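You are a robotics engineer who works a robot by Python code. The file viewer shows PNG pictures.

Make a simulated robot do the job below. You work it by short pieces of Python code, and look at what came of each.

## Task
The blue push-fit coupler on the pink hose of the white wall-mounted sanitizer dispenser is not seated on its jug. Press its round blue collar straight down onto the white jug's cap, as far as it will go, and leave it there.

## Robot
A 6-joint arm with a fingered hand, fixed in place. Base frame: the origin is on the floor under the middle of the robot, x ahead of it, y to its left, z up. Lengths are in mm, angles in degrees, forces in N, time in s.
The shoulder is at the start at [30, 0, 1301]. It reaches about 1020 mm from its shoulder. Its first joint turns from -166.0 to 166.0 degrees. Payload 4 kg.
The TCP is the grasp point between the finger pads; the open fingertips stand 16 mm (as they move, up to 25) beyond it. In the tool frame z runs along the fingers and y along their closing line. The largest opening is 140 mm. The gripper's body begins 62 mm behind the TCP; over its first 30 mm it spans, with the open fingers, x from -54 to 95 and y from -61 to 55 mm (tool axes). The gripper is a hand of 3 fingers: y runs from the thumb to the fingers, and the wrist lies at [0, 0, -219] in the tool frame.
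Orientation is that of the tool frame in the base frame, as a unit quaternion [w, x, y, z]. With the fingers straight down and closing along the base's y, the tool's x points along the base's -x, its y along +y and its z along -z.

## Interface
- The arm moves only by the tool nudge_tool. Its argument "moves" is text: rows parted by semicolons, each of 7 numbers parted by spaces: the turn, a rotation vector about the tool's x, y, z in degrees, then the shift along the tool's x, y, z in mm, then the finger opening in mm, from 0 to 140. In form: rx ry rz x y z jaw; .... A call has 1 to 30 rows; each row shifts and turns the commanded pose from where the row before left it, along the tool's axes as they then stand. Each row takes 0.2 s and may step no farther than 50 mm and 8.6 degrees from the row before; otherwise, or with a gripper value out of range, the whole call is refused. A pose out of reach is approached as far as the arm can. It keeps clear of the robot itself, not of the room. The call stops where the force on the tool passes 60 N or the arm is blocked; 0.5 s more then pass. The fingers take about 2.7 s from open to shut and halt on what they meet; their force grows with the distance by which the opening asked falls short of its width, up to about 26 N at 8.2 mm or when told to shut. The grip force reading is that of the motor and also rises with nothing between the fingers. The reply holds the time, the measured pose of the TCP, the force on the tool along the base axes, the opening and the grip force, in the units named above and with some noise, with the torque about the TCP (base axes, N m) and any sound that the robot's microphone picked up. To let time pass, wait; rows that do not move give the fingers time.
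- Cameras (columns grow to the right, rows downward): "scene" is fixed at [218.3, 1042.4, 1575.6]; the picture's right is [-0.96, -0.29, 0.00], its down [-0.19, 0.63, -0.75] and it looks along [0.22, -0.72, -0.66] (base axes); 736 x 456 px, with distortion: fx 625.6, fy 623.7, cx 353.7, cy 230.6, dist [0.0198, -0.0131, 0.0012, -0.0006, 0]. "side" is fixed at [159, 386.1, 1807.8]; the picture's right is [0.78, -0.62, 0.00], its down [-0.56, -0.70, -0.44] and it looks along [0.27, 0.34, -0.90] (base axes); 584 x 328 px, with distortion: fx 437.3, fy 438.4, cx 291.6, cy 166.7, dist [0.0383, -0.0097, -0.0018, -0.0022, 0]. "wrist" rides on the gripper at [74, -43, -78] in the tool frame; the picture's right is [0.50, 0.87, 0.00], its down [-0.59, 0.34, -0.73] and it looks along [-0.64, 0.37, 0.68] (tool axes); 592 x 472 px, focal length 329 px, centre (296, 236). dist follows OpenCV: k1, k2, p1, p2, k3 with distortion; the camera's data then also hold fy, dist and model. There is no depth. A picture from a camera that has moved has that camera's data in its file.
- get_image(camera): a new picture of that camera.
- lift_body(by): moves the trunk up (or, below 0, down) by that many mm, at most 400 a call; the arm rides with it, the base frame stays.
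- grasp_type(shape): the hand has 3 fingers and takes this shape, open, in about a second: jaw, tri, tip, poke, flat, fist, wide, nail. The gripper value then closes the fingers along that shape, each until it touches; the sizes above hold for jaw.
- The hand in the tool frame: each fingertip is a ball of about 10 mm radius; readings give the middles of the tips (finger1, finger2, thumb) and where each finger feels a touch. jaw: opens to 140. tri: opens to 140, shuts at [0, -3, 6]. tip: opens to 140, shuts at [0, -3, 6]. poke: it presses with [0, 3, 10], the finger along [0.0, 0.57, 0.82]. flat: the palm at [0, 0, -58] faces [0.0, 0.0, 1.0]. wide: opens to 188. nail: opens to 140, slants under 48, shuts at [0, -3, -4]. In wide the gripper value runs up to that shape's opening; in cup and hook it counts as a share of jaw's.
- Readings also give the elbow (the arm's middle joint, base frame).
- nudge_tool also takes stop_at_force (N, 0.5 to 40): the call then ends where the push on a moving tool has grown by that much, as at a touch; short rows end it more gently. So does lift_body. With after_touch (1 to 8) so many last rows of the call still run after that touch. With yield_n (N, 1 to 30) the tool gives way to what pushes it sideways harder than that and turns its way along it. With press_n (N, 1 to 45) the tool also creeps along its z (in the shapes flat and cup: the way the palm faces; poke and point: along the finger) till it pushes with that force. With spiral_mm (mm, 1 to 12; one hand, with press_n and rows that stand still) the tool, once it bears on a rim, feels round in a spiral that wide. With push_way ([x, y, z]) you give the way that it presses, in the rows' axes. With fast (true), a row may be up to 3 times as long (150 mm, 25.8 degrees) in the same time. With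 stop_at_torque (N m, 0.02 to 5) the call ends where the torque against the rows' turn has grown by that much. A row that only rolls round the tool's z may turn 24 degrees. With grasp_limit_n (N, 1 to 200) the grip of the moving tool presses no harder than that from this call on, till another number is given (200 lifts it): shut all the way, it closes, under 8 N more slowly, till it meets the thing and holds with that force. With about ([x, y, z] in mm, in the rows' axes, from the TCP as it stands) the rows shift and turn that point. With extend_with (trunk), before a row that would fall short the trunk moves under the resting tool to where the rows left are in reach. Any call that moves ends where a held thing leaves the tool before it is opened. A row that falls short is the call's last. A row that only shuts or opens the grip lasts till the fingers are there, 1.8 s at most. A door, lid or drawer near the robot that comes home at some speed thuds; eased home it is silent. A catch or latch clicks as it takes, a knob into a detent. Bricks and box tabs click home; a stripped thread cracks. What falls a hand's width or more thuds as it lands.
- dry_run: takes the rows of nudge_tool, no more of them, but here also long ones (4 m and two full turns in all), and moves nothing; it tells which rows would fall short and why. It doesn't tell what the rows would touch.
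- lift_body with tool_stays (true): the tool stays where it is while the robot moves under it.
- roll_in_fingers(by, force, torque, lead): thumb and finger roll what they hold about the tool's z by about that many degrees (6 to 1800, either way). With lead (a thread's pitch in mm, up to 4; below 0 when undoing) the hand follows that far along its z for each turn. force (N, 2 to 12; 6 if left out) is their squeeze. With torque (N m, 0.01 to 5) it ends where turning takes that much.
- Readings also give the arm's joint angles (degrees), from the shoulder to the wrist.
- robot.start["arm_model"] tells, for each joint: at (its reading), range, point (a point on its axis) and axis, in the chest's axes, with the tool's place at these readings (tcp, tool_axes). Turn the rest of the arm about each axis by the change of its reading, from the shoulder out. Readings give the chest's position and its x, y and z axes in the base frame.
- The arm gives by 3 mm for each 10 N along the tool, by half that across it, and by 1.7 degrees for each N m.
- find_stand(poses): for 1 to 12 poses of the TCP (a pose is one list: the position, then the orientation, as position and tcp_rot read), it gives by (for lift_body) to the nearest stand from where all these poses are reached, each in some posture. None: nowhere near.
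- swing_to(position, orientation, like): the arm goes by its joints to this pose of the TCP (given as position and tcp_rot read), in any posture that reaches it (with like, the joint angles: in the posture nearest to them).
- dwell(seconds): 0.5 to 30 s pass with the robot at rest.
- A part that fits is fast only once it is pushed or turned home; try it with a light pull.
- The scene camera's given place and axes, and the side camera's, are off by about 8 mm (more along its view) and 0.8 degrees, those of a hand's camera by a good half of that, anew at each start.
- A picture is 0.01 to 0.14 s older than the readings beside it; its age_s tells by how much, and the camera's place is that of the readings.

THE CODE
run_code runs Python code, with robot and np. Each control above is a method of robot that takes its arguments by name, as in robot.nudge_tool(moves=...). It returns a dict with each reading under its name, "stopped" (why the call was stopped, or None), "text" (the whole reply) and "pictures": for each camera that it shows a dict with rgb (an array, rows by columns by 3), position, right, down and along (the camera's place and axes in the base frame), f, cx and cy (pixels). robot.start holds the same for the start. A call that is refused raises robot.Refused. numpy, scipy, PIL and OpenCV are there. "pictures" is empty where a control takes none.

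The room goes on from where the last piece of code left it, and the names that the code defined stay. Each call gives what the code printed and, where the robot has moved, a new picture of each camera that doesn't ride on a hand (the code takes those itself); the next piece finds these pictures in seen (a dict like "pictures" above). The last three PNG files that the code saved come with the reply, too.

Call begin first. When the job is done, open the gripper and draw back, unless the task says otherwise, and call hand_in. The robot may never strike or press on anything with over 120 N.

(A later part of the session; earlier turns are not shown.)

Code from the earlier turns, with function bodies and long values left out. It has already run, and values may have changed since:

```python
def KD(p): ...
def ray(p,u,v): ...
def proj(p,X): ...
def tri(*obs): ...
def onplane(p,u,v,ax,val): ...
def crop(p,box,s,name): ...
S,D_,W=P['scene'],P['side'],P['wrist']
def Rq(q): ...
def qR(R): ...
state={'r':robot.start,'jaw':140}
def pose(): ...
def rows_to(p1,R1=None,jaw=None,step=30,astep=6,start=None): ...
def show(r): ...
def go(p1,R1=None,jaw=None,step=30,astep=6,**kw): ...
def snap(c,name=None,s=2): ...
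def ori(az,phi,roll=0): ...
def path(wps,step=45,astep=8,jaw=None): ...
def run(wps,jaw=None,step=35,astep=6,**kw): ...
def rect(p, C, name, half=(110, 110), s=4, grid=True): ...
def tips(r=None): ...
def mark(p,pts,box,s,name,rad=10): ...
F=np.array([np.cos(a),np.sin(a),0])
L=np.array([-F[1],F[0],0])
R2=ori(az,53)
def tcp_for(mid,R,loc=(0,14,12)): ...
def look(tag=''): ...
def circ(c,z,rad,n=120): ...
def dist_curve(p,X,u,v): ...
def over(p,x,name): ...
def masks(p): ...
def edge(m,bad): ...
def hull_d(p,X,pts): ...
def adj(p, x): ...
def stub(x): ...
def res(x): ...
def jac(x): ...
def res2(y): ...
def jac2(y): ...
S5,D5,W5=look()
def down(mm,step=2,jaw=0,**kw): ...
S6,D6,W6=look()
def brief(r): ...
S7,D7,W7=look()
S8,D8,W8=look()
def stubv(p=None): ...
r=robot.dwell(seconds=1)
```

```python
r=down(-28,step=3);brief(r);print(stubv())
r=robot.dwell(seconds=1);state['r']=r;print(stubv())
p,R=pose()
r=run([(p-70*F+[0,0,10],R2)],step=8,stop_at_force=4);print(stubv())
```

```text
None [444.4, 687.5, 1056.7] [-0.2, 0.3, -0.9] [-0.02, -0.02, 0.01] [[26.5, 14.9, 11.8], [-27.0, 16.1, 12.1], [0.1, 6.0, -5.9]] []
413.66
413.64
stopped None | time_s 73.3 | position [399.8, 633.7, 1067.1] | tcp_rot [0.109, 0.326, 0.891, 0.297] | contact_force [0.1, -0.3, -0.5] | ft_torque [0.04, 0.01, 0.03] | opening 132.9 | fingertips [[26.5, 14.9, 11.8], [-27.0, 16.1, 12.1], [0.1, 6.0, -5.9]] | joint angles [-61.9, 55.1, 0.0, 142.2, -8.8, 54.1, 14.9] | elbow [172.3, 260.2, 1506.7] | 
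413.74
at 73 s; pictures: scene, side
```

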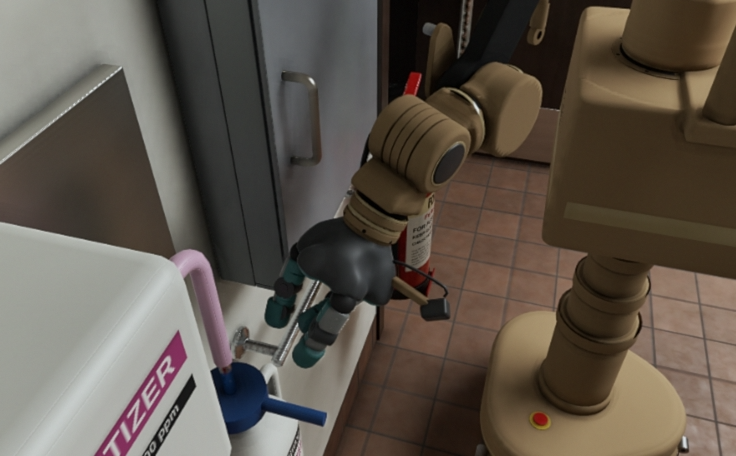

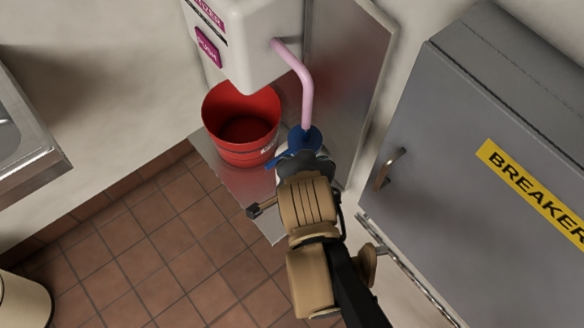

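```python
wps=[([345,605,1060],ori(53,42)),([345,610,1045],ori(55,35))]
rows,ends=path(wps,step=20,astep=4);t=robot.dry_run(moves=';'.join(rows))['text'];print(t)
if t.startswith('every'):
    r=run(wps,step=20,astep=4)
    r=robot.grasp_type(shape='jaw');state['r']=r;state['jaw']=140
    r=robot.dwell(seconds=5);state['r']=r;show(r)
    W10=snap('wrist');rect(W10,[456.5,705,1030],'a.png');print(stubv())
```

```text
every row is in reach
fingertips at the last pose, as now bent (base frame): [[333.0, 640.0, 1052.0], [378.0, 610.0, 1052.0], [344.0, 608.0, 1054.0]]
stopped None | time_s 74.9 | position [345.2, 610.3, 1046.5] | tcp_rot [0.138, 0.267, 0.845, 0.442] | contact_force [-0.6, 0.1, -0.2] | ft_torque [0.02, -0.01, 0.03] | opening 132.9 | fingertips [[26.5, 14.9, 11.8], [-27.0, 16.1, 12.1], [0.1, 6.0, -5.9]] | joint angles [-65.3, 58.2, 0.0, 162.8, -14.0, 36.1, 17.5] | elbow [158.9, 281.6, 1493.7] | 
stopped None | time_s 80.8 | position [345.3, 610.1, 1046.6] | tcp_rot [0.137, 0.267, 0.845, 0.442] | contact_force [-0.3, -0.2, 1.3] | ft_torque [-0.03, -0.04, 0.02] | opening 138.9 | fingertips [[68.9, 40.6, 6.1], [-69.1, 40.6, 6.0], [0.0, -79.5, 4.6]] | joint angles [-65.3, 58.1, 0.0, 162.8, -13.9, 36.2, 17.4] | elbow [158.9, 281.6, 1493.7] | 
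414.08
at 81 s; pictures: scene, side, wrist.png, a.png
```

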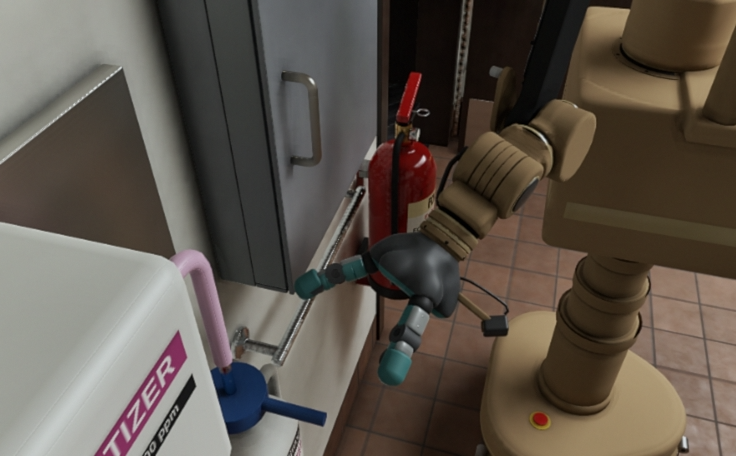

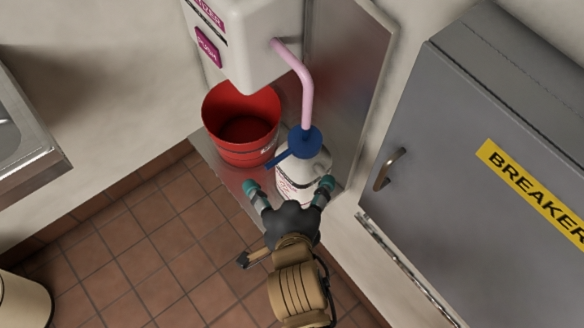

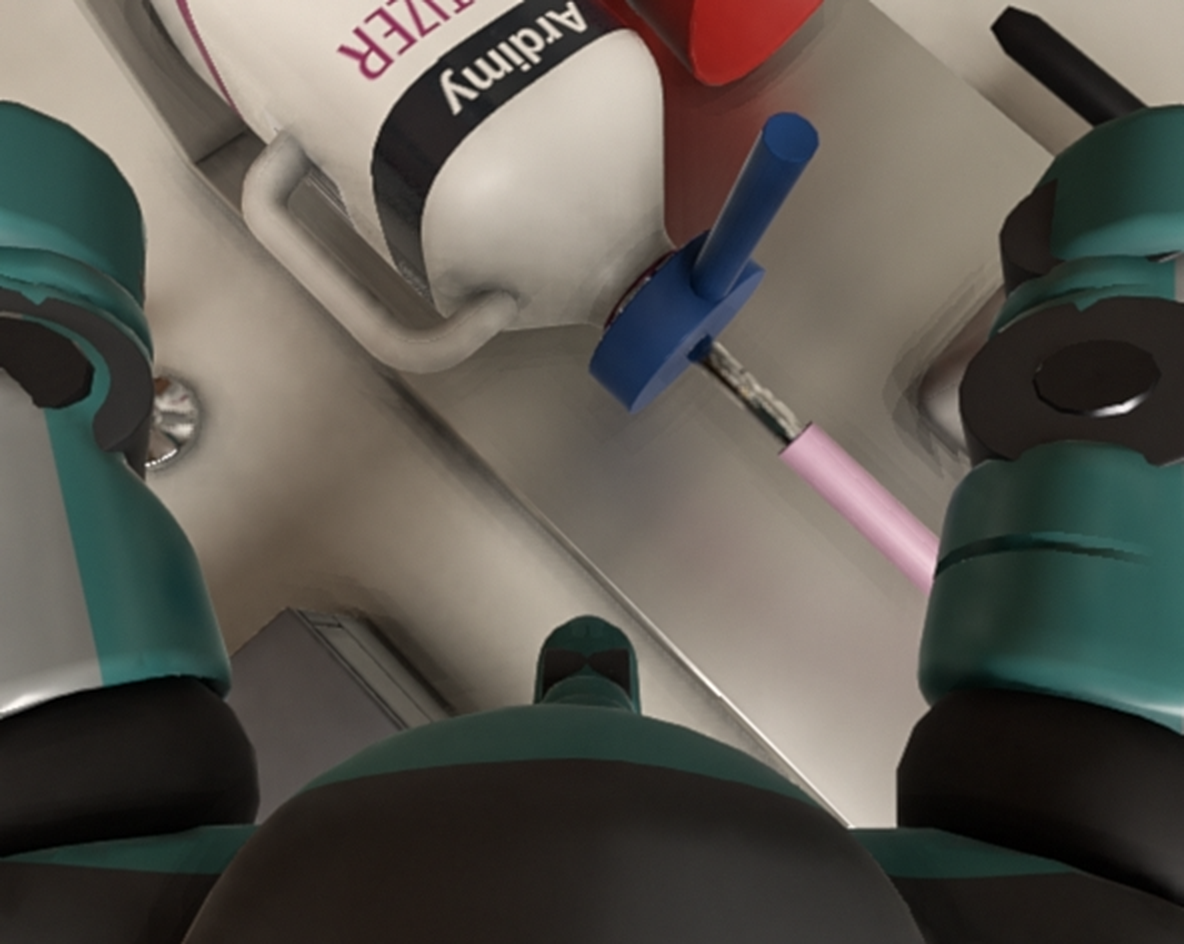

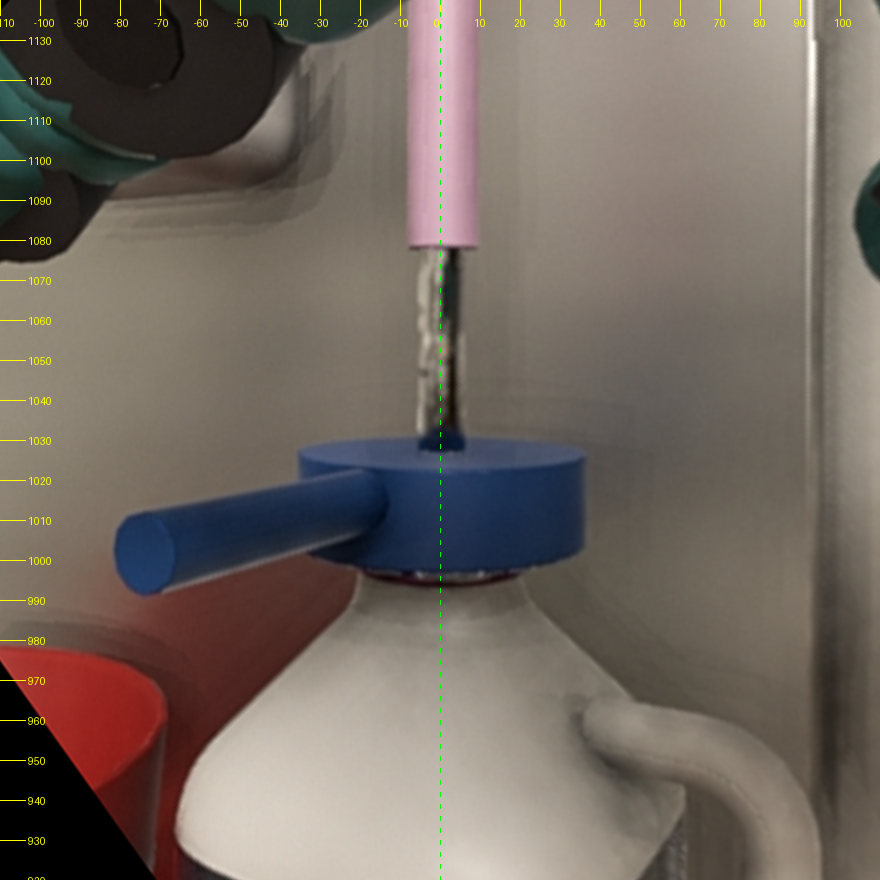

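```python
wps=[([320,560,1090],ori(50,65)),([295,440,1110],ori(90,90))]
rows,ends=path(wps,step=35,astep=6);t=robot.dry_run(moves=';'.join(rows))['text'];print(t)
if t.startswith('every'):
    r=run(wps,jaw=140)
r=robot.dwell(seconds=2);print(stubv())
```

```text
every row is in reach
fingertips at the last pose, as now bent (base frame): [[226.0, 479.0, 1104.0], [364.0, 480.0, 1104.0], [295.0, 359.0, 1105.0]]
stopped None | time_s 84.1 | position [294.5, 438.9, 1108.7] | tcp_rot [-0.001, -0.002, 1.0, 0.0] | contact_force [0.4, -1.0, 0.2] | ft_torque [0.02, 0.02, 0.0] | opening 138.9 | fingertips [[68.9, 40.6, 6.1], [-69.1, 40.6, 6.0], [0.0, -79.5, 4.6]] | joint angles [-58.8, 35.3, 0.0, 143.1, 0.1, 90.0, -31.4] | elbow [136.2, 180.7, 1595.5] | 
413.68
at 86 s; pictures: scene, side
```

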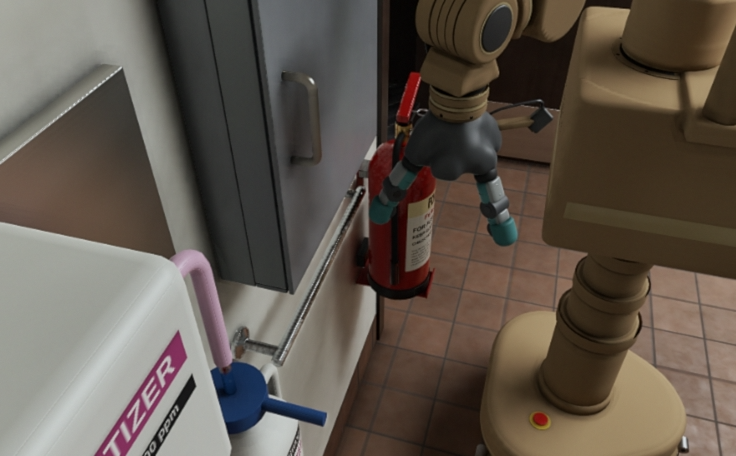

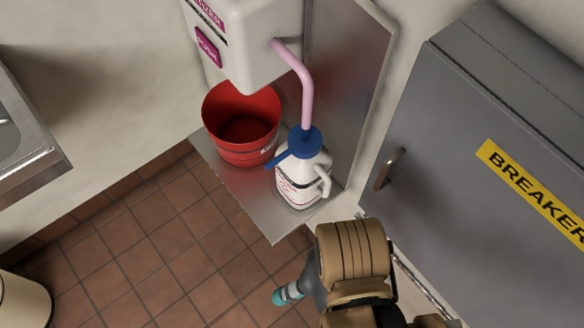

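Request:
hand_in()

```text
Handed in.
```

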